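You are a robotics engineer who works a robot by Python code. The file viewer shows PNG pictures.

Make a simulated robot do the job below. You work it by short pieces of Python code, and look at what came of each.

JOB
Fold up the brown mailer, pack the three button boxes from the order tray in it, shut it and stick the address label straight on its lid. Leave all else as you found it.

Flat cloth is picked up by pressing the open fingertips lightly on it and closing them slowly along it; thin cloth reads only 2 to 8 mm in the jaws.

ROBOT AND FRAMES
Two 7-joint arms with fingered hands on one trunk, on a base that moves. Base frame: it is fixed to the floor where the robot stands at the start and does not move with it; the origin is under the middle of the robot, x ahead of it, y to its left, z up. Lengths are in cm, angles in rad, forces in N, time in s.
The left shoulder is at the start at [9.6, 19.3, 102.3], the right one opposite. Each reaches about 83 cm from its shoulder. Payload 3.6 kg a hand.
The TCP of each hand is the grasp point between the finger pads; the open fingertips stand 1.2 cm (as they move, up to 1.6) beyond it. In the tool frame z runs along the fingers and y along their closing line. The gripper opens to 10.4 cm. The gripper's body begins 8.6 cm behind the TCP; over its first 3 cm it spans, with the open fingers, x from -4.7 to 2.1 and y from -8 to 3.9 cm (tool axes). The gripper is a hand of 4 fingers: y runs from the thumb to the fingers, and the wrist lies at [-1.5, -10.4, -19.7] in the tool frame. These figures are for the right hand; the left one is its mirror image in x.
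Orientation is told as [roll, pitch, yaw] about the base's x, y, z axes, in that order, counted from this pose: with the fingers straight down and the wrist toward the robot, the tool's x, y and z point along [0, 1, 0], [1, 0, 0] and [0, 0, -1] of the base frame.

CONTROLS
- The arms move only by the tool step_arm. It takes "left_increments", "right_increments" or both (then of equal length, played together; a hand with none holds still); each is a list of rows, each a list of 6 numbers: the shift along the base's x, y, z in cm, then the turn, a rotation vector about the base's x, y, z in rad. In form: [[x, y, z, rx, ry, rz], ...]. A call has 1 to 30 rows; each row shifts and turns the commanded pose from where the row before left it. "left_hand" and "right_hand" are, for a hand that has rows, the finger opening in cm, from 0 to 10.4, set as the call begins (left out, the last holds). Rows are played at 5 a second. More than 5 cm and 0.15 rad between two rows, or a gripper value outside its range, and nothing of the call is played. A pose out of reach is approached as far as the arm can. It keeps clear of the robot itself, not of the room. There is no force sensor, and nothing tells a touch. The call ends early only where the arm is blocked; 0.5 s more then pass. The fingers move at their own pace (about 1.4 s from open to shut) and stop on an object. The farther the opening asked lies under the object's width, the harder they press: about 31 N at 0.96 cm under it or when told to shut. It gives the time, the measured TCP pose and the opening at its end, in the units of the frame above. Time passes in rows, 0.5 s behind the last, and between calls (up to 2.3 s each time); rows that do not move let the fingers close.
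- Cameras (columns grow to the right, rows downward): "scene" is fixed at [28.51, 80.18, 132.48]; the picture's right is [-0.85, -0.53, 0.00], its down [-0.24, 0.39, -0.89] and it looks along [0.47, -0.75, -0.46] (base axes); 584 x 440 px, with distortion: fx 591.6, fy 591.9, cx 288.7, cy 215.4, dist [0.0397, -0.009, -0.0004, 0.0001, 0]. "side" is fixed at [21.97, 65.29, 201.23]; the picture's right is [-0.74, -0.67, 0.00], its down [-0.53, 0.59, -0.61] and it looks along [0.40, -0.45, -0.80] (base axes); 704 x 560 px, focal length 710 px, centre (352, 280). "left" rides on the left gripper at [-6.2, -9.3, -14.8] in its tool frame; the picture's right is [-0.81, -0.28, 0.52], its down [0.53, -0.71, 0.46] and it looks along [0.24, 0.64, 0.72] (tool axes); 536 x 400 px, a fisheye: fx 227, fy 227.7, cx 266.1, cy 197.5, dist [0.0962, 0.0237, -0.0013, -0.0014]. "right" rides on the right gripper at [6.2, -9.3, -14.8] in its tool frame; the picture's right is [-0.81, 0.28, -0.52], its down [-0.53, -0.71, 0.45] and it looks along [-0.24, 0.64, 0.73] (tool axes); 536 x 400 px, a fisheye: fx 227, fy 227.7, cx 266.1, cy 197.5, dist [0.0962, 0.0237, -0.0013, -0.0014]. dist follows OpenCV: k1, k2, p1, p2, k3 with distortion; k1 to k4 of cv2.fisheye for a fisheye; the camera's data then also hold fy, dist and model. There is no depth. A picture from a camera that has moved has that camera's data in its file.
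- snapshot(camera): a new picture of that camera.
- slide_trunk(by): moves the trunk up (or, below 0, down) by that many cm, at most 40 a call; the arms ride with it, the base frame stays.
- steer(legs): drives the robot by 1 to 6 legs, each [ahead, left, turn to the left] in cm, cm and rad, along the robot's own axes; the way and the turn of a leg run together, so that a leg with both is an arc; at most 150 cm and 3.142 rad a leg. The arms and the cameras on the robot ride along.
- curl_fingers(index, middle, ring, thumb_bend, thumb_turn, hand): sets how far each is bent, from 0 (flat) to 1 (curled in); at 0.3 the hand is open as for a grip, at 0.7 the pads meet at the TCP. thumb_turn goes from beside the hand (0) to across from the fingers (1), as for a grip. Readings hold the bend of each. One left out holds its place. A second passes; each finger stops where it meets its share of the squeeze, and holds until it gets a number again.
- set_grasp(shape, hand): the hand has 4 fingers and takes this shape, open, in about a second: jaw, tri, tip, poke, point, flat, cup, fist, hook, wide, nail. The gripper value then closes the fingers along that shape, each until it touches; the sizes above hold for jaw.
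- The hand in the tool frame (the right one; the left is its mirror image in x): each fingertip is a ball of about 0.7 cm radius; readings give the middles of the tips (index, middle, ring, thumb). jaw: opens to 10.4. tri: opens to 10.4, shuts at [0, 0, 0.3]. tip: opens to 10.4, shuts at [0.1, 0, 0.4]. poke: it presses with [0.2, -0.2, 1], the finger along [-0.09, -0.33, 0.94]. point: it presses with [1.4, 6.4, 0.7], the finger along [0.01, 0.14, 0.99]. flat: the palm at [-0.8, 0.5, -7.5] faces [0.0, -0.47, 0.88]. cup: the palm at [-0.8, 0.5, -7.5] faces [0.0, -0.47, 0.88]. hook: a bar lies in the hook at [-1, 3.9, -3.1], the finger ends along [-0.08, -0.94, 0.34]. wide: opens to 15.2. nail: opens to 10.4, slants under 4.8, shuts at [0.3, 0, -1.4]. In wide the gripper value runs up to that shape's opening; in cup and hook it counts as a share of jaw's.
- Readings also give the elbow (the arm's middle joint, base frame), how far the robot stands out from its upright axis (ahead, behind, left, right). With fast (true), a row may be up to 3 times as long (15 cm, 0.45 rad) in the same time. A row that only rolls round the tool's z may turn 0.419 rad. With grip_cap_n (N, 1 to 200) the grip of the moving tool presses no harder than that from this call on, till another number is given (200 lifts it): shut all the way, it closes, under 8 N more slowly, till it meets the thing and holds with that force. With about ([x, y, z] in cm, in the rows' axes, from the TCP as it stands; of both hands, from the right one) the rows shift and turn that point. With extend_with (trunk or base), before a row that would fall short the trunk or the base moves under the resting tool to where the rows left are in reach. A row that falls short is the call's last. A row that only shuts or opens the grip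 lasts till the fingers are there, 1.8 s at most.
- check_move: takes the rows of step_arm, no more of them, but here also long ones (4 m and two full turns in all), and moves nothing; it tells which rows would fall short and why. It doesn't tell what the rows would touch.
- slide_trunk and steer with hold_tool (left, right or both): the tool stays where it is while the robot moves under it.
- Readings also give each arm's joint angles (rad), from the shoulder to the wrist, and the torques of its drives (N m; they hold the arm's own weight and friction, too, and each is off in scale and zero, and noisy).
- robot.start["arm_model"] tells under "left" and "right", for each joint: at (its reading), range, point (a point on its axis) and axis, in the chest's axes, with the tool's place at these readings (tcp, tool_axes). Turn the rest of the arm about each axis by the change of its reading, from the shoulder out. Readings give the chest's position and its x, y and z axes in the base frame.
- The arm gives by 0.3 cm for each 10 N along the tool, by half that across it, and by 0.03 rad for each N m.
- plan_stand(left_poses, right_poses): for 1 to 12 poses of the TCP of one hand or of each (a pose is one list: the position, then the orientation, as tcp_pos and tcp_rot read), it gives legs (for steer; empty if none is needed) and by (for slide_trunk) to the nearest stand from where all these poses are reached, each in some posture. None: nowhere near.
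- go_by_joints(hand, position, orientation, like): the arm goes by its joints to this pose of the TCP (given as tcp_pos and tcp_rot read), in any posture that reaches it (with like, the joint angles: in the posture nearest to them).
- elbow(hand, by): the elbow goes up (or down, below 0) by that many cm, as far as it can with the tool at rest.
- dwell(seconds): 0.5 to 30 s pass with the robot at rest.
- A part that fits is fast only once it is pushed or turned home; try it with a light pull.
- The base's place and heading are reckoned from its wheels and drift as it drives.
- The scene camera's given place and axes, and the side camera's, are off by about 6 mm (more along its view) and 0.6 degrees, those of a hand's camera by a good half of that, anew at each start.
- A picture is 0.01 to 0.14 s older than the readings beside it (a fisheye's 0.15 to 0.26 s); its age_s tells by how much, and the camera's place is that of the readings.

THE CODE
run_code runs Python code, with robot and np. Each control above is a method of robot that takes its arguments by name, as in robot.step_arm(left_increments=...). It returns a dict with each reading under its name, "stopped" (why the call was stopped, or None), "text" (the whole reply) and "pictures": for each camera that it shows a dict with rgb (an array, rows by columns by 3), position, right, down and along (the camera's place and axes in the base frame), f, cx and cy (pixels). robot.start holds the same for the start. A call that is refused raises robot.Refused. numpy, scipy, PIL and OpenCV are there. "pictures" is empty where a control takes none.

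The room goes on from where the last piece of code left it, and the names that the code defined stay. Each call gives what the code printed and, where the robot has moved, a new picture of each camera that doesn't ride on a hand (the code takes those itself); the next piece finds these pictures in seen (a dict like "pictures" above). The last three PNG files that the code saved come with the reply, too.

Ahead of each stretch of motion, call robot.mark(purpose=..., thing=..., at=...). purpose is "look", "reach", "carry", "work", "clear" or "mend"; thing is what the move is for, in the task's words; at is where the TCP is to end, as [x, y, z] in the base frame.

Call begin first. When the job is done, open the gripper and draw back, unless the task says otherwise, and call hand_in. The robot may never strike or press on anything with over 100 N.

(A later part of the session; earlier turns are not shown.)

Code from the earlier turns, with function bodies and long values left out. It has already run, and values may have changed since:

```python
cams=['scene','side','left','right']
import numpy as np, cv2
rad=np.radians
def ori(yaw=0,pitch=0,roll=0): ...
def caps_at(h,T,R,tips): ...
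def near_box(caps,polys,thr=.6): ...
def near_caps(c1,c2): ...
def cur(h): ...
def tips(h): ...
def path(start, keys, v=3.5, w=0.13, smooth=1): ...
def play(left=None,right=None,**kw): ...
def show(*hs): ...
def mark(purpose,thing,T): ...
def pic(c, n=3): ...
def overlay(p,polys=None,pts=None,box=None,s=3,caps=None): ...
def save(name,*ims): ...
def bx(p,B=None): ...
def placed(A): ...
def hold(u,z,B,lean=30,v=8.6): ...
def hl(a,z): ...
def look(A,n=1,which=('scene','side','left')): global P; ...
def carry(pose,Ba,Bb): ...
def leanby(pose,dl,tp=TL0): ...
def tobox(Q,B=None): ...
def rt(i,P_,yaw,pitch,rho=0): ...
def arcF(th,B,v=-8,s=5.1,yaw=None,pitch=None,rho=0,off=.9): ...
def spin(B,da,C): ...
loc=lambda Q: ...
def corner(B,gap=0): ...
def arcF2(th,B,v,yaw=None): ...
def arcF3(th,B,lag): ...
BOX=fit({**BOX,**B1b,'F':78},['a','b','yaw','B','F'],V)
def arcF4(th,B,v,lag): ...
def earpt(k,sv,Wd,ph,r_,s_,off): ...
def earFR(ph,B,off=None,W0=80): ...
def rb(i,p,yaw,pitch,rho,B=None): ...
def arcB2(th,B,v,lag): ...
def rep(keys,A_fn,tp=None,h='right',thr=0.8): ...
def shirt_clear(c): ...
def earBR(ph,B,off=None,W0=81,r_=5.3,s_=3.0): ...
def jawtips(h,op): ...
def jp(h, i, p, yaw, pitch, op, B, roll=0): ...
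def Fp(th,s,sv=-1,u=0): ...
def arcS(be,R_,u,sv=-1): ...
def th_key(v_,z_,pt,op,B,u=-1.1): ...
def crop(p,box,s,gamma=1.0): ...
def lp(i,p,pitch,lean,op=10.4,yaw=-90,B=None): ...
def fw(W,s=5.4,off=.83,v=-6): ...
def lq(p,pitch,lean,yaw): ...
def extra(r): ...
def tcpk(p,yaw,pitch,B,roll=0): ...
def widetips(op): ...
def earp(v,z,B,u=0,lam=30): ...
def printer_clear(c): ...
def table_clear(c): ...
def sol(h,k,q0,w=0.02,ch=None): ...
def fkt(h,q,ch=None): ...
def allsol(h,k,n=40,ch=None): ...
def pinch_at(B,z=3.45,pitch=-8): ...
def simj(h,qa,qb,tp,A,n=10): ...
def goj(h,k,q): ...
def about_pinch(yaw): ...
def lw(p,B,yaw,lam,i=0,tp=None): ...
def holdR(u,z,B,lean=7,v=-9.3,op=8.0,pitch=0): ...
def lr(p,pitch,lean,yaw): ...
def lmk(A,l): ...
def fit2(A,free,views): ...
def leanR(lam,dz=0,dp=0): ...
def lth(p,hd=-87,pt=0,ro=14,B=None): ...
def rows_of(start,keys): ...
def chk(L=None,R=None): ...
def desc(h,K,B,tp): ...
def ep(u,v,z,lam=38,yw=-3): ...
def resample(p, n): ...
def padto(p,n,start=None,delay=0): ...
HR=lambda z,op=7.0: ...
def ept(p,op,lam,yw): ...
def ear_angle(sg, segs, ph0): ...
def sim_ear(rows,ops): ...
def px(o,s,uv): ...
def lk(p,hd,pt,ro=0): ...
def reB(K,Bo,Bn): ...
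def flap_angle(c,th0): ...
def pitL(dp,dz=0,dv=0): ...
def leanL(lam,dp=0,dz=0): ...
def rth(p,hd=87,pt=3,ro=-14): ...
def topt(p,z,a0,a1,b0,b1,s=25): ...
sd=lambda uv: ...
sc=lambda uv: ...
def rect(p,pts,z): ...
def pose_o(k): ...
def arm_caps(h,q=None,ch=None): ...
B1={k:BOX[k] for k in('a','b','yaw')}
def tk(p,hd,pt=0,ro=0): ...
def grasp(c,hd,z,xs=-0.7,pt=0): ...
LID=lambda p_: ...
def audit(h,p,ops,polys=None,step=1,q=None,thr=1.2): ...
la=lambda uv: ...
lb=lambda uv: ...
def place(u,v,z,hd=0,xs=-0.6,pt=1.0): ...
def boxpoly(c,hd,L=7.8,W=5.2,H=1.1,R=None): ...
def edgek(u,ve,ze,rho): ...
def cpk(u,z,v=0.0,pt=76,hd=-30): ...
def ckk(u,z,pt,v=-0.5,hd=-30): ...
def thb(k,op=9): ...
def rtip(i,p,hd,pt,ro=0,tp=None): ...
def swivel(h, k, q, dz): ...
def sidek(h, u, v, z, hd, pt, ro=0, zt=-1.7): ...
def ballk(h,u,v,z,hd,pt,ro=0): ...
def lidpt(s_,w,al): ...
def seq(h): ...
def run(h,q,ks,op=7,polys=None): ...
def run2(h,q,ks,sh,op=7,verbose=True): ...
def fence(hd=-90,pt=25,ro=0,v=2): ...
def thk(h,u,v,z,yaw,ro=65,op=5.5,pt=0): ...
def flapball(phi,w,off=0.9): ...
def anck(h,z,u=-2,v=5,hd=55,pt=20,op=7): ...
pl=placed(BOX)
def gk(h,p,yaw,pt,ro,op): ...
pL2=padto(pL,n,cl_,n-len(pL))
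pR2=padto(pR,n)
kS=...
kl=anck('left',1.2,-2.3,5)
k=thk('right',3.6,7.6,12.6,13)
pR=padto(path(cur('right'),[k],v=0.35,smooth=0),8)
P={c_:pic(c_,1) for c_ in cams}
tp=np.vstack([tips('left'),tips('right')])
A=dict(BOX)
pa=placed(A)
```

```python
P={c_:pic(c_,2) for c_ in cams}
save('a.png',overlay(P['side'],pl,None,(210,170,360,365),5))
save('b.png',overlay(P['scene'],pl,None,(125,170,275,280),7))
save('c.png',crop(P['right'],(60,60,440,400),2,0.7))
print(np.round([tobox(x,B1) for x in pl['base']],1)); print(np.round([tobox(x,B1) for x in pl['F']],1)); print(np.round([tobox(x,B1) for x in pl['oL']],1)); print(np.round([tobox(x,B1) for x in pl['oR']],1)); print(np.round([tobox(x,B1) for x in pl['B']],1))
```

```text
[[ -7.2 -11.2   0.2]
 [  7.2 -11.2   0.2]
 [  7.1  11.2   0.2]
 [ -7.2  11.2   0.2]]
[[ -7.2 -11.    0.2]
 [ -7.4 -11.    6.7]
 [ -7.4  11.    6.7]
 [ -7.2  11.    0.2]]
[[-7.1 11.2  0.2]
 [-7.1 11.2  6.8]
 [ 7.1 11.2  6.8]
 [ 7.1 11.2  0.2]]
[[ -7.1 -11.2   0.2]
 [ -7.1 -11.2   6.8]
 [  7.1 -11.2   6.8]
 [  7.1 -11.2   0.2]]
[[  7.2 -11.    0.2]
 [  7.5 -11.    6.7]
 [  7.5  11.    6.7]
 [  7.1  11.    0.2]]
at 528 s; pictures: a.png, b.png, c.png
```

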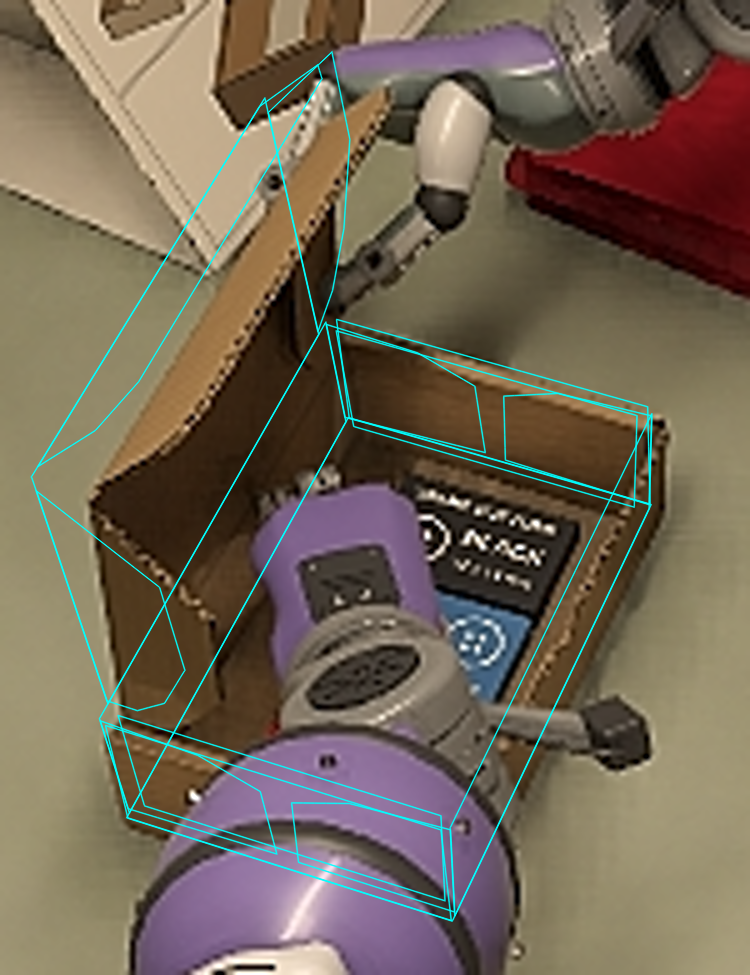

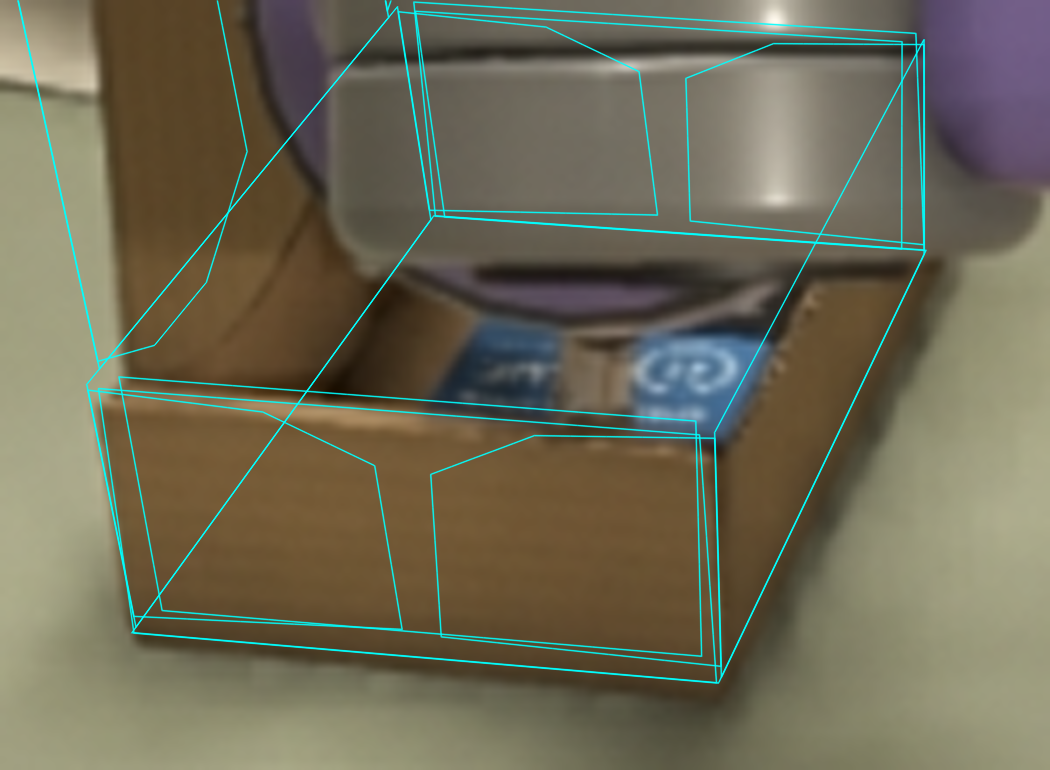

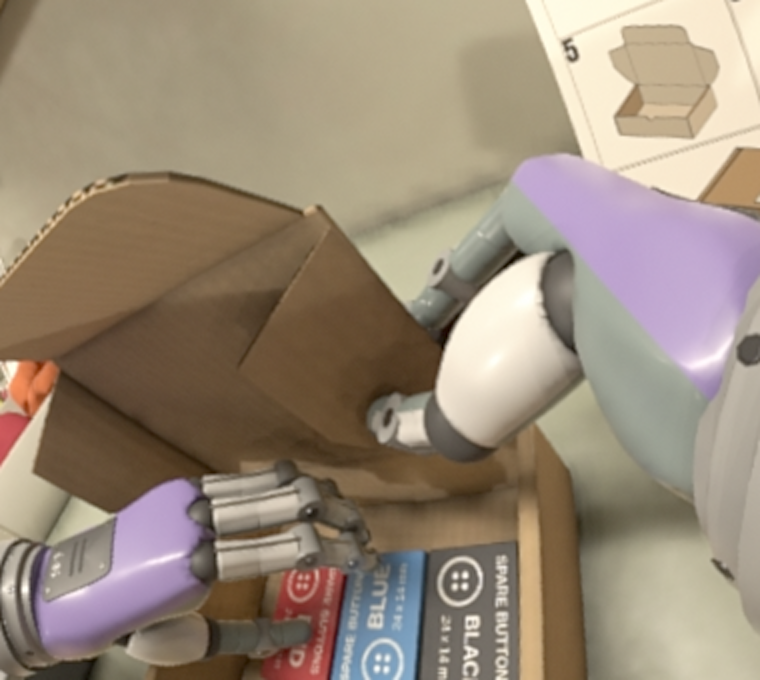

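```python
A=fit2(dict(BOX,lid=8,dR=150),['a','b','yaw'],[(P['side'],(210,170),5,[(('base',0),(663,510)),(('base',2),(128,824)),(('oR',1),(662,424))]),(P['scene'],(125,170),7,[(('base',2),(138,640)),(('base',3),(724,692)),(('oL',1),(722,452)),(('oL',2),(104,406))])])
BOX.update(a=A['a'],b=A['b'],yaw=A['yaw'],dR=70,dL=73,lid=-1,tuck=42); B1.update(a=A['a'],b=A['b'],yaw=A['yaw']); pl=placed(BOX)
HU,HZ=7.49,6.69
def lidA(al,**kw): return placed(dict(BOX,lid=93-al,**kw))
def lidco(X,al):
    p=tobox(X,B1); d=np.array([p[0]-HU,p[2]-HZ]); return np.round([d@[-np.cos(rad(al)),np.sin(rad(al))],d@[-np.sin(rad(al)),-np.cos(rad(al))],p[1]],2)
OPG=3.8
def guide(h,al,sf,vt,pt,gap=0.0,yaw=-5,ro=55):
    s=1 if h=='left' else -1
    R=ori(s*yaw+B1['yaw'],pt,-s*ro); tp=jawtips(h,OPG); Rb=ori(s*yaw,pt,-s*ro); tb_=tp@Rb.T
    no=np.array([np.sin(rad(al)),0,np.cos(rad(al))]); es=np.array([-np.cos(rad(al)),0,np.sin(rad(al))])
    T=np.array([HU,0,HZ])+es*sf+no*0.83-tb_[0]; T[1]=s*vt-tb_[3][1]
    nn=[(T+t-np.array([HU,0,HZ]))@no for t in tb_[:2]]
    T=T+no*(0.83-min(nn)+gap)
    return bx(T,B1),R
for al,sf,vt,pt in ((94,11.2,12.9,10),(94,11.2,9.4,10),(75,10.9,9.4,19),(58,10.6,9.4,27),(42,10.3,9.4,35)):
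    k=guide('left',al,sf,vt,pt); print(al,np.round(tobox(k[0],B1),1),[list(map(float,lidco(k[0]+k[1]@t,al))) for t in jawtips('left',OPG)],near_box(caps_at('left',*k,jawtips('left',OPG)),lidA(al,dL=111),0.6))
```

```text
{'a': 29.27, 'b': 2.62, 'yaw': 7.83} res [0.33 0.12 0.23 0.06 0.11 0.33 0.25]
94 [ 6.7 12.9 17.1] [[11.2, -0.83, 12.0], [9.83, -1.25, 12.92], [8.76, -1.72, 14.2], [9.52, 4.15, 12.9]] {}
94 [ 6.7  9.4 17.1] [[11.2, -0.83, 8.5], [9.83, -1.25, 9.42], [8.76, -1.72, 10.7], [9.52, 4.15, 9.4]] {('index2', 'lid'): 0.1, ('middle2', 'lid'): 0.5, ('thumb2', 'dL'): -0.1}
75 [ 3.2  9.4 16.3] [[10.9, -0.83, 8.53], [9.47, -1.01, 9.42], [8.31, -1.27, 10.69], [10.1, 4.37, 9.4]] {('index2', 'lid'): 0.1, ('middle2', 'lid'): 0.3, ('middle2', 'dL'): 0.5, ('thumb2', 'dL'): 0.0}
58 [ 0.5  9.4 14.7] [[10.6, -0.89, 8.56], [9.15, -0.83, 9.44], [7.95, -0.91, 10.69], [10.62, 4.38, 9.4]] {('index2', 'lid'): 0.2, ('middle2', 'lid'): 0.1, ('middle2', 'dL'): 0.4, ('ring2', 'lid'): 0.3, ('ring2', 'dL'): 0.3, ('thumb2', 'dL'): 0.0}
42 [-1.3  9.4 12.7] [[10.3, -1.1, 8.59], [8.86, -0.83, 9.46], [7.66, -0.73, 10.7], [11.05, 4.13, 9.4]] {('index2', 'lid'): 0.4, ('middle2', 'lid'): 0.1, ('middle2', 'dL'): 0.4, ('ring2', 'lid'): 0.2, ('ring2', 'dL'): 0.2, ('thumb2', 'dL'): -0.1}
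at 528 s; pictures: none, as the robot has not moved
```

```python
cl_=cur('left'); cr_=cur('right')
gR0=guide('right',94,11.9,13.1,10,0.7); gL0=guide('left',94,11.9,13.1,10,0.7)
pR=path(cr_,[gk('right',(4.0,10.5,13.2),8,2,62,OPG),gk('right',(4.0,13.1,15.0),0,7,57,OPG),gR0],v=1.5)
kL=[anck('left',4.5,-2.0,4.7)+(2.0,),anck('left',9.2,-3.4,5.7,54,20),anck('left',10.8,-7.4,10.3,48,18),gk('left',(-6.5,16.0,13.3),-24,12,30,OPG),gk('left',(0,16.0,15.8),-10,10,50,OPG),gL0+(2.0,)]
pL=path(cl_,kL,v=3.5); print(len(pL),len(pR))
qL=audit('left',pL,[6]*5+[5,4.2]+[OPG]*30,thr=1.3); qR=audit('right',pR,OPG,step=2,thr=1.3)
arc=[(94,11.9,11.0,10,0.4),(94,11.7,9.4,10,0.1),(84,11.0,9.4,15,0),(72,10.2,9.4,22,0),(57,9.5,9.4,31,0),(42,9.0,9.4,40,0)]
for a_ in arc:
    kl,kr=guide('left',*a_),guide('right',*a_); print(a_,lidco(kl[0]+kl[1]@jawtips('left',OPG)[3],a_[0]))
    wl={n_:pl[n_] for n_ in ('F','oL','iL','oR','iR','B')}
    qL=audit('left',[kl],OPG,wl,q=qL,thr=2); qR=audit('right',[kr],OPG,wl,q=qR,thr=2)
    print('     ',near_caps(caps_at('left',*kl,jawtips('left',OPG)),caps_at('right',*kr,jawtips('right',OPG))))
```

```text
19 9
0 [29.5  4.   3.3] {('thumb2', 'base'): 0.8} (11.0, 'bulge') elb [ 8. 40. 31.] [ 2.15  0.44 -2.04  1.65  0.4  -0.37  1.37] 0.0
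1 [29.4  4.1  4.6] {} (12.0, 'bulge') elb [ 8. 40. 32.] [ 2.19  0.44 -2.06  1.67  0.43 -0.37  1.36] 0.0
2 [29.2  4.2  6.4] {} (13.5, 'bulge') elb [ 7. 41. 34.] [ 2.25  0.45 -2.08  1.71  0.47 -0.36  1.36] 0.0
3 [28.6  4.5  8.6] {} (15.2, 'bulge') elb [ 7. 41. 36.] [ 2.32  0.46 -2.1   1.76  0.52 -0.38  1.36] 0.0
4 [27.5  5.4 10.5] {} (16.7, 'bulge') elb [ 6. 42. 38.] [ 2.38  0.5  -2.11  1.84  0.56 -0.42  1.37] 0.0
5 [25.7  7.1 11.6] {} (17.5, 'bulge') elb [ 5. 44. 39.] [ 2.43  0.56 -2.11  1.95  0.57 -0.5   1.39] 0.0
6 [24.1  9.1 12.3] {} (17.7, 'wrist') elb [ 4. 46. 39.] [ 2.46  0.63 -2.11  2.05  0.59 -0.56  1.42] 0.0
7 [23.5 10.8 12.7] {} (17.1, 'wrist') elb [ 3. 48. 39.] [ 2.47  0.71 -2.11  2.09  0.62 -0.55  1.45] 0.0
8 [23.4 12.3 13. ] {} (16.2, 'flange') elb [ 1. 50. 38.] [ 2.47  0.78 -2.11  2.09  0.67 -0.5   1.47] 0.0
9 [23.3 13.9 13.4] {} (15.2, 'flange') elb [-0. 51. 38.] [ 2.47  0.84 -2.13  2.09  0.72 -0.44  1.49] 0.0
10 [23.3 15.4 13.7] {} (14.2, 'flange') elb [-1. 52. 38.] [ 2.49  0.9  -2.15  2.09  0.79 -0.39  1.51] 0.0
11 [23.7 16.7 14.2] {} (13.4, 'heel') elb [-2. 53. 38.] [ 2.5   0.95 -2.17  2.07  0.86 -0.33  1.52] 0.0
12 [25.4 17.5 14.9] {} (12.8, 'heel') elb [-3. 54. 37.] [ 2.47  0.97 -2.15  2.01  0.9  -0.25  1.55] 0.0
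13 [27.5 18.  15.6] {} (12.5, 'flange') elb [-3. 54. 36.] [ 2.42  0.97 -2.11  1.93  0.93 -0.18  1.6 ] 0.0
14 [29.6 18.3 16.3] {} (12.3, 'flange') elb [-2. 54. 35.] [ 2.36  0.96 -2.06  1.86  0.94 -0.13  1.65] 0.0
15 [31.4 17.9 16.9] {} (12.5, 'wrist') elb [-1. 53. 34.] [ 2.3   0.93 -1.99  1.8   0.94 -0.13  1.69] 0.0
16 [33.1 17.2 17.3] {} (12.5, 'wrist') elb [-0. 52. 34.] [ 2.25  0.9  -1.94  1.74  0.93 -0.13  1.72] 0.0
17 [34.4 16.7 17.6] {('thumb2', 'dL'): 1.0} (12.5, 'wrist') elb [ 0. 51. 33.] [ 2.22  0.87 -1.9   1.7   0.92 -0.13  1.74] 0.0
18 [34.8 16.6 17.7] {('thumb2', 'dL'): 0.9} (12.5, 'wrist') elb [ 1. 51. 33.] [ 2.21  0.86 -1.89  1.68  0.92 -0.14  1.74] 0.0
0 [38.  -5.4 12.8] {('thumb1', 'dR'): 0.6, ('thumb2', 'dR'): -0.7} (np.float64(5.8), 'fore') elb [ -2. -23.  12.] [ 1.26  0.46 -0.19  1.27  1.39 -1.04  0.42] 0.0
2 [37.5 -7.4 13.5] {('index2', 'lid'): 0.8, ('index2', 'dR'): 0.8, ('middle2', 'lid'): 1.2, ('middle2', 'dR'): 1.2, ('thumb2', 'dR'): -0.7} (np.float64(6.6), 'elbow') elb [ -1. -23.  13.] [ 1.3   0.5  -0.18  1.22  1.45 -1.11  0.3 ] 0.0
4 [37.6 -8.9 14.8] {('thumb2', 'dR'): -0.3} (np.float64(7.3), 'elbow') elb [  0. -24.  15.] [ 1.39  0.51 -0.18  1.11  1.5  -1.2   0.14] 0.0
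6 [38.  -9.5 16.6] {('thumb2', 'dR'): 0.6} (np.float64(8.6), 'elbow') elb [  2. -23.  18.] [ 1.49  0.5  -0.19  0.99  1.53 -1.28 -0.  ] 0.0
8 [38.4 -9.3 17.7] {('thumb2', 'dR'): 0.7} (np.float64(9.5), 'elbow') elb [  3. -23.  19.] [ 1.55  0.48 -0.2   0.92  1.54 -1.32 -0.06] 0.0
(94, 11.9, 11.0, 10, 0.4) [10.22  3.75 11.  ]
0 [34.8 14.5 17.8] {} (12.6, 'wrist') elb [ 1. 50. 32.] [ 2.15  0.83 -1.79  1.69  0.85 -0.21  1.79] 0.0
0 [37.8 -7.3 17.8] {} (np.float64(8.4), 'elbow') elb [  2. -23.  18.] [ 1.5   0.48 -0.21  1.03  1.52 -1.28  0.01] 0.0
      (18.8, 'index2', 'index2')
(94, 11.7, 9.4, 10, 0.1) [10.02  4.05  9.4 ]
0 [34.7 12.8 17.6] {} (12.6, 'wrist') elb [ 2. 50. 31.] [ 2.1   0.8  -1.73  1.69  0.79 -0.25  1.83] 0.0
0 [37.3 -5.7 17.6] {} (np.float64(7.7), 'elbow') elb [  2. -23.  17.] [ 1.46  0.47 -0.22  1.11  1.51 -1.26  0.06] 0.0
      (15.6, 'index2', 'index2')
(84, 11.0, 9.4, 15, 0) [9.75 4.28 9.4 ]
0 [32.7 12.6 16.8] {} (10.7, 'wrist') elb [ 1. 51. 27.] [ 1.9   0.84 -1.53  1.8   0.52 -0.33  1.9 ] 0.0
0 [35.3 -6.  16.8] {} (np.float64(6.7), 'elbow') elb [ -0. -23.  14.] [ 1.34  0.49 -0.15  1.25  1.54 -1.21  0.02] 0.0
      (15.6, 'index2', 'index2')
(72, 10.2, 9.4, 22, 0) [9.4  4.37 9.4 ]
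0 [30.8 12.3 15.4] {} (7.8, 'bulge') elb [-1. 51. 22.] [ 1.66  0.86 -1.33  1.89  0.23 -0.36  1.95] 0.0
0 [33.4 -6.3 15.4] {} (np.float64(6.0), 'fore') elb [ -3. -23.  11.] [ 1.2   0.49 -0.07  1.36  1.59 -1.16 -0.1 ] 0.0
      (15.6, 'index2', 'index2')
(57, 9.5, 9.4, 31, 0) [9.24 4.43 9.4 ]
0 [29.  12.1 13.5] {} (3.4, 'bulge') elb [-4. 51. 17.] [ 1.36  0.83 -1.1   1.94 -0.1  -0.33  1.96] 0.0
0 [31.5 -6.6 13.5] {} (np.float64(3.0), 'bulge') elb [ -6. -22.   8.] [ 1.06  0.44  0.03  1.43  1.67 -1.12 -0.31] 0.0
      (15.7, 'index2', 'index2')
(42, 9.0, 9.4, 40, 0) [9.28 4.3  9.4 ]
0 [27.7 11.9 11.6] {} (-1.3, 'bulge') elb [-8. 49. 11.] [ 1.07  0.74 -0.86  1.92 -0.37 -0.22  1.89] 0.0
0 [30.3 -6.8 11.6] {} (np.float64(-0.2), 'bulge') elb [ -8. -21.   6.] [ 0.97  0.37  0.12  1.42  1.76 -1.13 -0.56] 0.0
      (15.8, 'index2', 'index2')
at 528 s; pictures: none, as the robot has not moved
```

```python
arc=[(94,11.9,11.0,10,0.4,-5,55),(94,11.7,9.4,10,0.1,-5,54),(84,11.0,9.4,14,0,-5,51),(72,10.2,9.4,19,0,-5,46),(57,9.4,9.4,26,0,-5,39),(44,8.8,9.4,31,0,-5,33)]
qL0=audit('left',pL,OPG,step=30); qR0=audit('right',pR,OPG,step=30); qL,qR=qL0,qR0
for a_ in arc:
    kl,kr=guide('left',*a_),guide('right',*a_); print(a_,[list(map(float,lidco(kl[0]+kl[1]@t,a_[0]))) for t in jawtips('left',OPG)])
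    wl=lidA(a_[0],dL=111,dR=111)
    qL=audit('left',[kl],OPG,wl,q=qL,thr=0.5); qR=audit('right',[kr],OPG,wl,q=qR,thr=0.5)
n=len(pL); print(chk(pL,padto(pR,n)))
```

```text
0 [29.5  4.   3.3] {('thumb2', 'base'): 1.2} (11.0, 'bulge') elb [ 8. 40. 31.] [ 2.15  0.44 -2.04  1.65  0.4  -0.37  1.37] 0.0
18 [34.8 16.6 17.7] {('thumb2', 'dL'): 0.9} (12.5, 'wrist') elb [ 1. 51. 33.] [ 2.21  0.86 -1.89  1.68  0.92 -0.14  1.74] 0.0
0 [38.  -5.4 12.8] {('thumb1', 'dR'): 0.6, ('thumb2', 'dR'): -0.7} (np.float64(5.8), 'fore') elb [ -2. -23.  12.] [ 1.26  0.46 -0.19  1.27  1.39 -1.04  0.42] 0.0
8 [38.4 -9.3 17.7] {('thumb2', 'dR'): 0.7} (np.float64(9.5), 'elbow') elb [  3. -23.  19.] [ 1.55  0.48 -0.2   0.92  1.54 -1.32 -0.06] 0.0
(94, 11.9, 11.0, 10, 0.4, -5, 55) [[11.9, -1.23, 10.1], [10.53, -1.65, 11.02], [9.46, -2.12, 12.3], [10.22, 3.75, 11.0]]
0 [34.8 14.5 17.8] {} (12.6, 'wrist') elb [ 1. 50. 32.] [ 2.15  0.83 -1.79  1.69  0.85 -0.21  1.79] 0.0
0 [37.8 -7.3 17.8] {} (np.float64(8.4), 'elbow') elb [  2. -23.  18.] [ 1.5   0.48 -0.21  1.03  1.52 -1.28  0.01] 0.0
(94, 11.7, 9.4, 10, 0.1, -5, 54) [[11.7, -0.93, 8.5], [10.35, -1.35, 9.44], [9.3, -1.81, 10.74], [10.03, 4.05, 9.4]]
0 [34.7 12.8 17.6] {('index2', 'lid'): 0.3, ('thumb2', 'dL'): -0.2} (12.9, 'wrist') elb [ 2. 50. 31.] [ 2.11  0.79 -1.74  1.7   0.79 -0.27  1.82] 0.0
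0 [37.3 -5.7 17.6] {('index2', 'lid'): 0.2, ('thumb2', 'dR'): -0.1} (np.float64(7.8), 'elbow') elb [  2. -23.  17.] [ 1.47  0.47 -0.22  1.12  1.49 -1.26  0.06] 0.0
(84, 11.0, 9.4, 14, 0, -5, 51) [[11.0, -0.83, 8.48], [9.66, -1.11, 9.49], [8.62, -1.45, 10.84], [9.88, 4.3, 9.4]]
0 [32.7 12.6 16.9] {('index2', 'lid'): 0.2, ('middle2', 'lid'): 0.4, ('thumb2', 'dL'): -0.1} (12.3, 'wrist') elb [ 1. 51. 29.] [ 2.    0.83 -1.61  1.82  0.57 -0.4   1.9 ] 0.0
0 [35.3 -6.  16.9] {('index2', 'lid'): 0.1, ('middle2', 'lid'): 0.4, ('thumb2', 'dR'): -0.0} (np.float64(7.0), 'elbow') elb [ -1. -24.  15.] [ 1.35  0.51 -0.19  1.3   1.48 -1.21  0.07] 0.0
(72, 10.2, 9.4, 19, 0, -5, 46) [[10.2, -0.83, 8.46], [8.92, -0.95, 9.58], [7.96, -1.16, 11.01], [9.75, 4.4, 9.4]]
0 [30.8 12.3 15.6] {('index2', 'lid'): 0.2, ('middle2', 'lid'): 0.3, ('thumb2', 'dL'): -0.0} (11.5, 'bulge') elb [ 0. 51. 27.] [ 1.91  0.85 -1.55  1.94  0.35 -0.55  1.95] 0.0
0 [33.3 -6.3 15.6] {('index2', 'lid'): 0.1, ('middle2', 'lid'): 0.2, ('middle2', 'dR'): 0.4, ('thumb2', 'dR'): 0.0} (np.float64(7.5), 'elbow') elb [ -3. -25.  12.] [ 1.21  0.55 -0.15  1.48  1.44 -1.13  0.05] 0.0
(57, 9.4, 9.4, 26, 0, -5, 39) [[9.4, -0.87, 8.45], [8.25, -0.83, 9.7], [7.44, -0.93, 11.23], [9.74, 4.37, 9.4]]
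0 [28.9 12.  13.8] {('index2', 'lid'): 0.2, ('middle2', 'lid'): 0.1, ('middle2', 'dL'): 0.4, ('thumb2', 'dL'): -0.0} (9.5, 'bulge') elb [ 0. 51. 25.] [ 1.82  0.84 -1.53  2.06  0.1  -0.74  1.97] 0.0
0 [31.4 -6.5 13.8] {('index2', 'lid'): 0.1, ('middle2', 'lid'): 0.1, ('middle2', 'dR'): 0.2, ('thumb2', 'dR'): 0.0} (np.float64(6.6), 'bulge') elb [ -7. -26.  10.] [ 1.05  0.57 -0.1   1.67  1.36 -1.01 -0.  ] 0.0
(44, 8.8, 9.4, 31, 0, -5, 33) [[8.8, -0.99, 8.44], [7.79, -0.83, 9.8], [7.12, -0.86, 11.4], [9.91, 4.13, 9.4]]
0 [27.7 11.8 12.2] {('index2', 'lid'): 0.3, ('middle2', 'lid'): 0.1, ('middle2', 'dL'): 0.3, ('thumb2', 'dL'): -0.1} (7.9, 'bulge') elb [ 0. 50. 23.] [ 1.76  0.81 -1.55  2.12 -0.06 -0.91  1.96] 0.0
0 [30.2 -6.7 12.2] {('index2', 'lid'): 0.3, ('middle2', 'lid'): 0.1, ('middle2', 'dR'): 0.2, ('thumb2', 'dR'): -0.1} (np.float64(5.2), 'bulge') elb [-10. -26.   8.] [ 0.92  0.57 -0.07  1.79  1.26 -0.91 -0.04] 0.0
['every row is in reach']
at 528 s; pictures: scene, side
```

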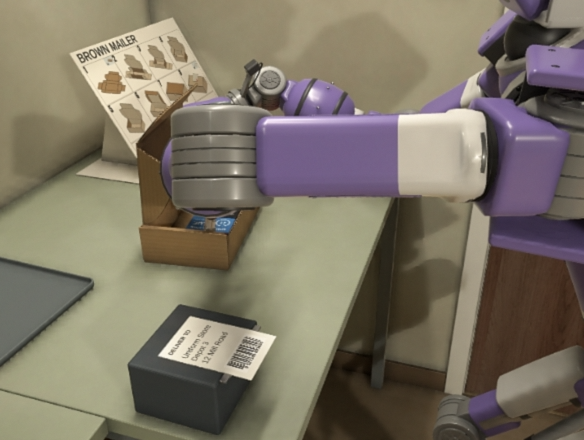

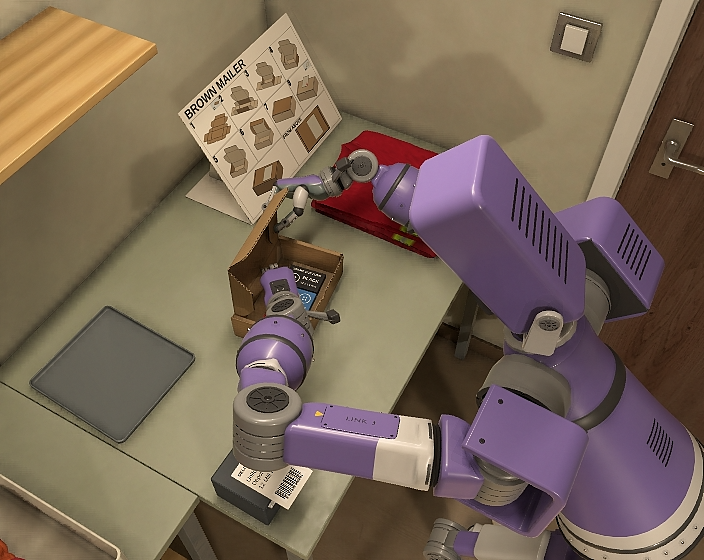

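```python
mark('reach','dust flaps and lid of the mailer',gL0[0])
r=play(right=[cr_,cr_,cr_]+pR[:6],right_hand=OPG,grip_cap_n=200)
r=play(left=pL[:5],right=padto(pR[6:],5))
r=play(left=pL[5:],left_hand=OPG); show('left','right')
print(np.round([tobox(x,B1) for x in tips('left')],2)); print(np.round([tobox(x,B1) for x in tips('right')],2))
P={c_:pic(c_,2) for c_ in cams}
tp=np.vstack([tips('left'),tips('right')])
save('a.png',overlay(P['right'],pl,tp,(60,60,440,400),3))
save('b.png',overlay(P['side'],pl,tp,(180,150,400,380),4))
save('c.png',overlay(P['left'],pl,tp,(100,60,480,400),3))
```

```text
left tcp [34.75 16.53 17.73] ypr [  2.6  10.  -54.8] err [-0.07 -0.05 -0.  ] [ 0.2  0.  -0.1] open 3.76 wide [0.56, 0.55, 0.55, 0.56, 1.0]
   tips [[37.27, 16.0, 18.4], [37.48, 16.94, 17.05], [37.61, 18.18, 15.97], [32.12, 16.18, 17.12]] tool [[-0.56, 2.57, 0.4], [1.1, 2.59, 0.43], [2.71, 2.59, 0.06], [-0.01, -2.71, 0.27]]
   q [2.203, 0.864, -1.873, 1.686, 0.958, -0.145, 1.7] tq [12.72, 0.29, 7.63, 0.79, -0.11, 0.73, -0.03] elbow [ 1. 52. 33.]
right tcp [38.53 -9.26 17.53] ypr [13.   9.9 55. ] err [ 0.15  0.06 -0.2 ] [-0.   0.1  0.1] open 3.96 jaw [0.56, 0.56, 0.56, 0.55, 1.0]
   tips [[40.86, -8.01, 18.23], [41.24, -8.95, 16.84], [41.76, -10.12, 15.84], [35.95, -9.62, 16.9]] tool [[0.6, 2.63, 0.43], [-1.11, 2.55, 0.41], [-2.68, 2.62, -0.03], [-0.01, -2.67, 0.29]]
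   q [1.539, 0.48, -0.195, 0.923, 1.534, -1.318, -0.068] tq [16.51, 1.42, 1.73, 5.89, 0.71, 0.57, -0.08] elbow [  3. -23.  19.]
[[ 9.74 12.16 18.4 ]
 [10.08 13.07 17.05]
 [10.39 14.28 15.97]
 [ 4.67 13.05 17.12]]
[[ 10.03 -12.11  18.23]
 [ 10.28 -13.09  16.84]
 [ 10.64 -14.32  15.84]
 [  4.95 -13.03  16.9 ]]
at 540 s; pictures: scene, side, a.png, b.png, c.png
```

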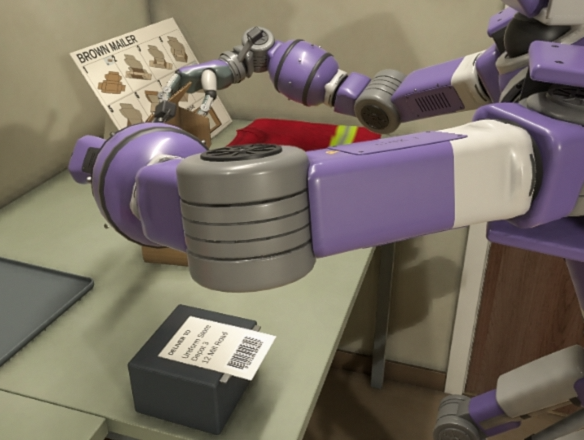

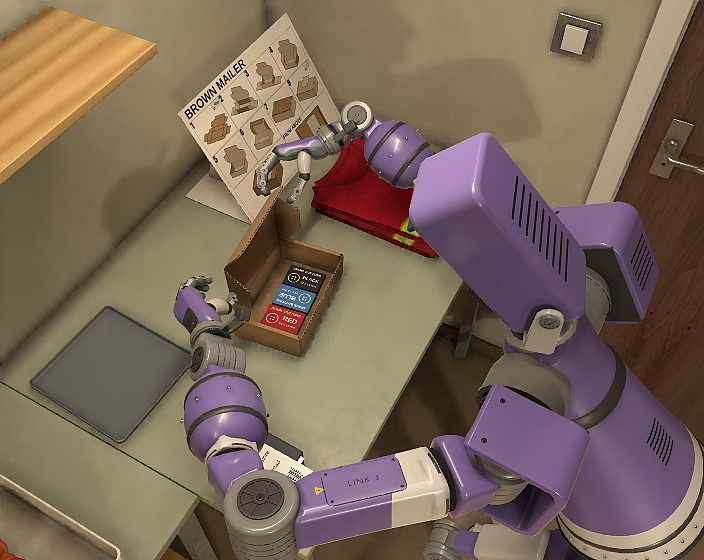

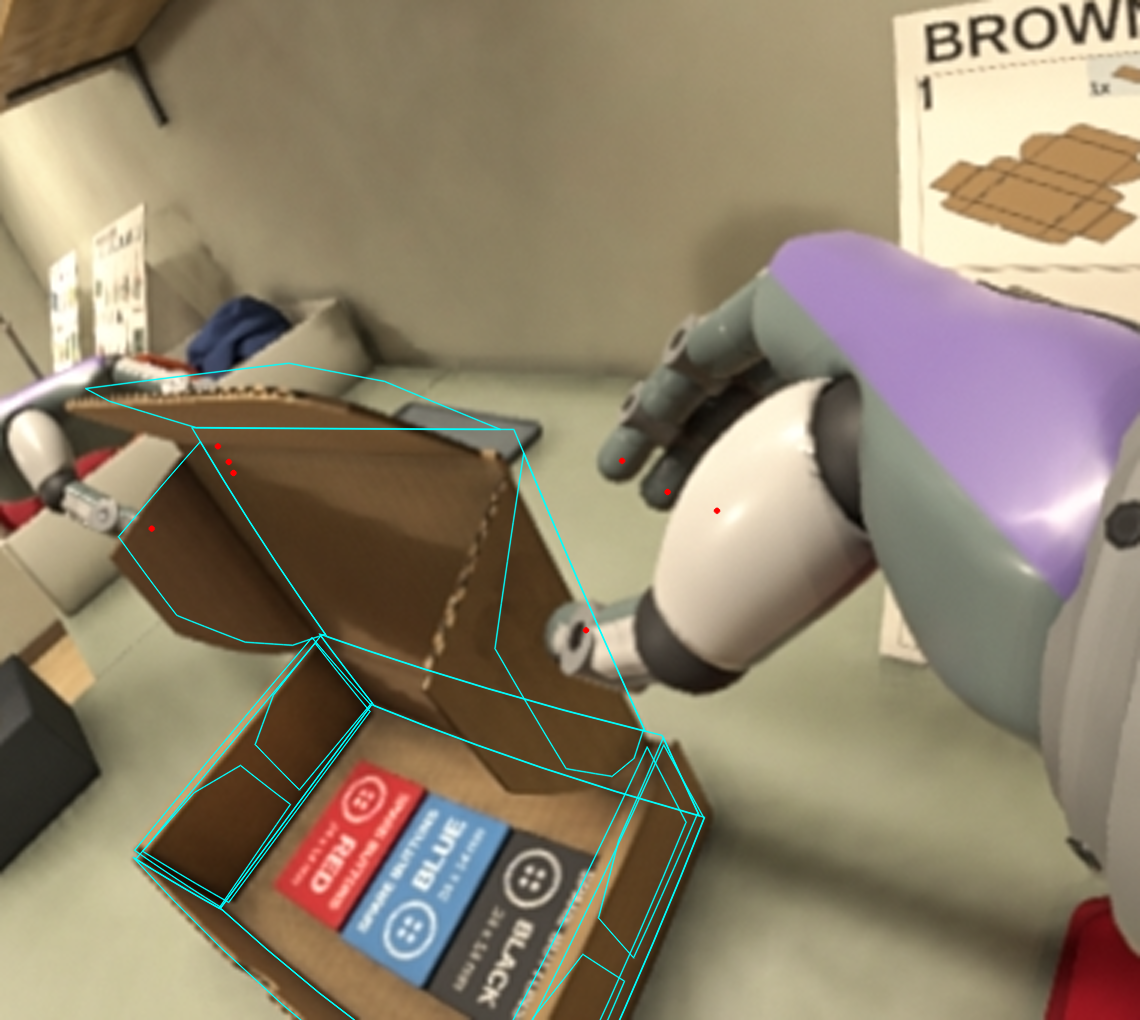

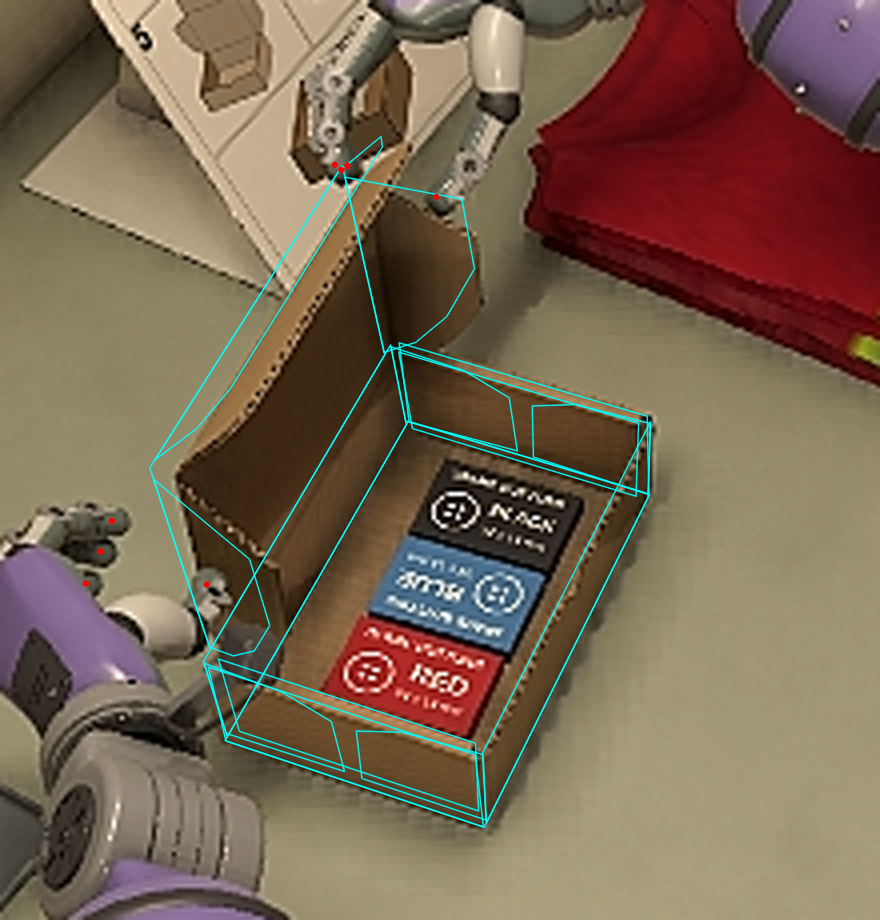

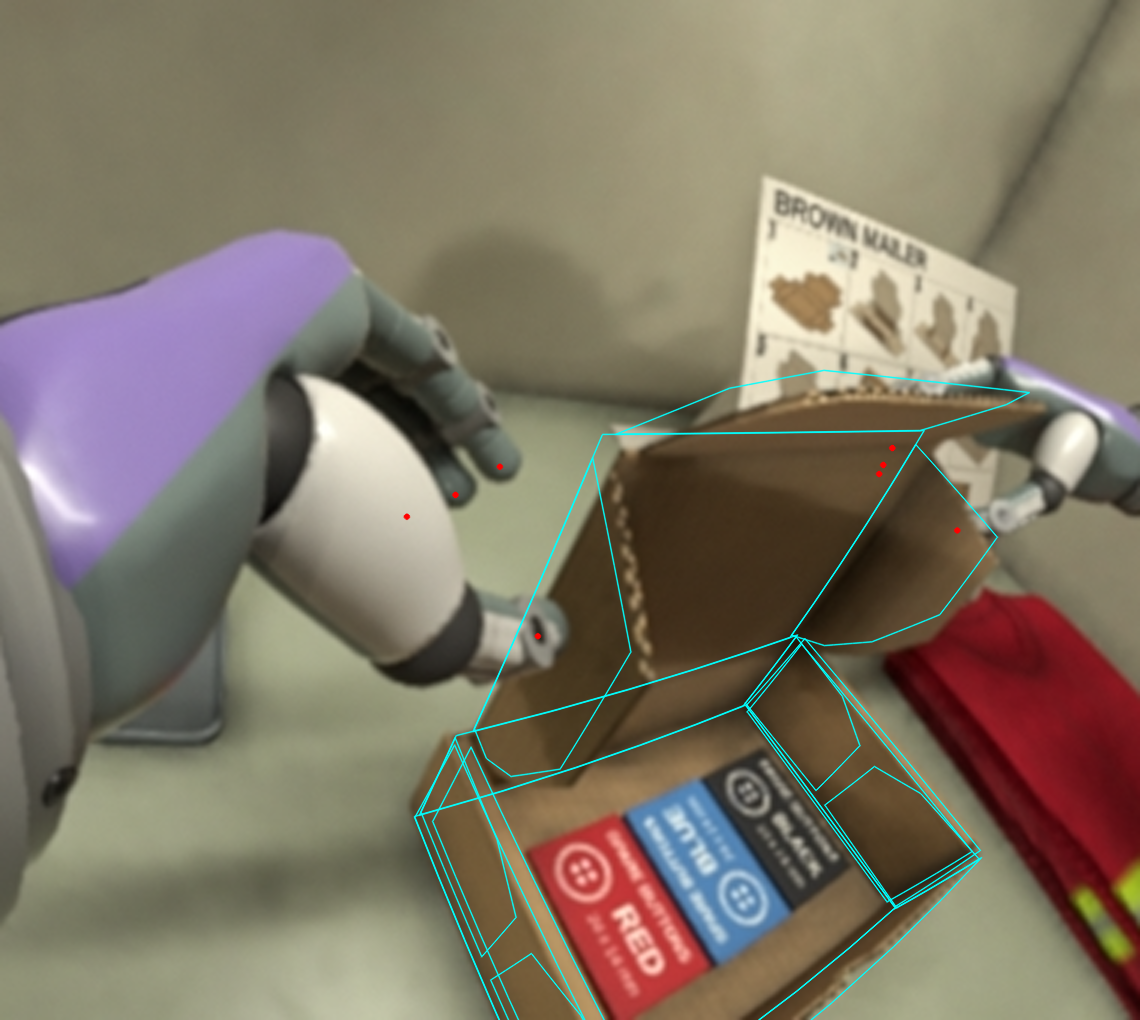

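```python
import inspect
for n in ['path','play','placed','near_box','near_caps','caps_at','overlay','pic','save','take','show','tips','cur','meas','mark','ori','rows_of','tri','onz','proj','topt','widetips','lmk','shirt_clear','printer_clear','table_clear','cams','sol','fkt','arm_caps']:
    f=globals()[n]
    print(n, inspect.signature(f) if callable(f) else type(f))
show('left','right')
P={c:pic(c) for c in ['scene','side','left','right']}
print(P['scene'].keys())
from PIL import Image
Image.fromarray(crop(P['scene'],(0,0,584,440),2)).save('a.png')
Image.fromarray(crop(P['side'],(0,0,704,560),1.6)).save('b.png')
Image.fromarray(np.hstack([crop(P['left'],(0,0,536,400),1.5),crop(P['right'],(0,0,536,400),1.5)])).save('c.png')
```

```text
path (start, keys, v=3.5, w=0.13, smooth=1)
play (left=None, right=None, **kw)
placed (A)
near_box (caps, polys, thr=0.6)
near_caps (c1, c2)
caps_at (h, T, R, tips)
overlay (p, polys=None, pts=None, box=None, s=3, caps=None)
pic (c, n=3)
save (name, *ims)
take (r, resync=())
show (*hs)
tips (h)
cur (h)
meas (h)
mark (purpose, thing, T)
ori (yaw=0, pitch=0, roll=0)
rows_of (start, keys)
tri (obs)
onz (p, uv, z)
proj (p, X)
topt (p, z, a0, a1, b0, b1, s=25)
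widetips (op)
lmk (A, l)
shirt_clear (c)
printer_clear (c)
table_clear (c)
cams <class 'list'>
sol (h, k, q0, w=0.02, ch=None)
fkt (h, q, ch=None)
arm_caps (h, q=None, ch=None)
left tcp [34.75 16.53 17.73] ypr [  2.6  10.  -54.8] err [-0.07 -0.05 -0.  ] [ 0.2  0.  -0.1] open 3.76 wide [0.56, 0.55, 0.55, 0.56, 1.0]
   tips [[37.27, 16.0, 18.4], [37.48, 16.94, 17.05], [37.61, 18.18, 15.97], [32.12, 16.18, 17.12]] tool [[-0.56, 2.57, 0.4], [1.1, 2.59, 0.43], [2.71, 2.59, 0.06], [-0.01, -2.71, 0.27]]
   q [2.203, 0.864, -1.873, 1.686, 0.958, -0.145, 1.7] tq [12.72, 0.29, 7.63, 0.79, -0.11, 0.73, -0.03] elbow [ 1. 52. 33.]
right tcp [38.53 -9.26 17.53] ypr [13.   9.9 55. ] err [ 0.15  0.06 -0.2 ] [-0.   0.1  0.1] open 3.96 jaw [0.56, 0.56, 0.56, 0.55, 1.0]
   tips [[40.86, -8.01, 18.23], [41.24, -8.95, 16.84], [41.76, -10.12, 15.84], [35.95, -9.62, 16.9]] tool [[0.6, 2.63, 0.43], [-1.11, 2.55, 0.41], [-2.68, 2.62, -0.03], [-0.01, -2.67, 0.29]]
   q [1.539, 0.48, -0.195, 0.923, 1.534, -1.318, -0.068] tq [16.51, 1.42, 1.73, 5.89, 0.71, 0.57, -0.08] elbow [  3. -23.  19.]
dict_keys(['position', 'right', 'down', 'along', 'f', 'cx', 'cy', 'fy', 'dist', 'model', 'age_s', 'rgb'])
at 540 s; pictures: a.png, b.png, c.png
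```

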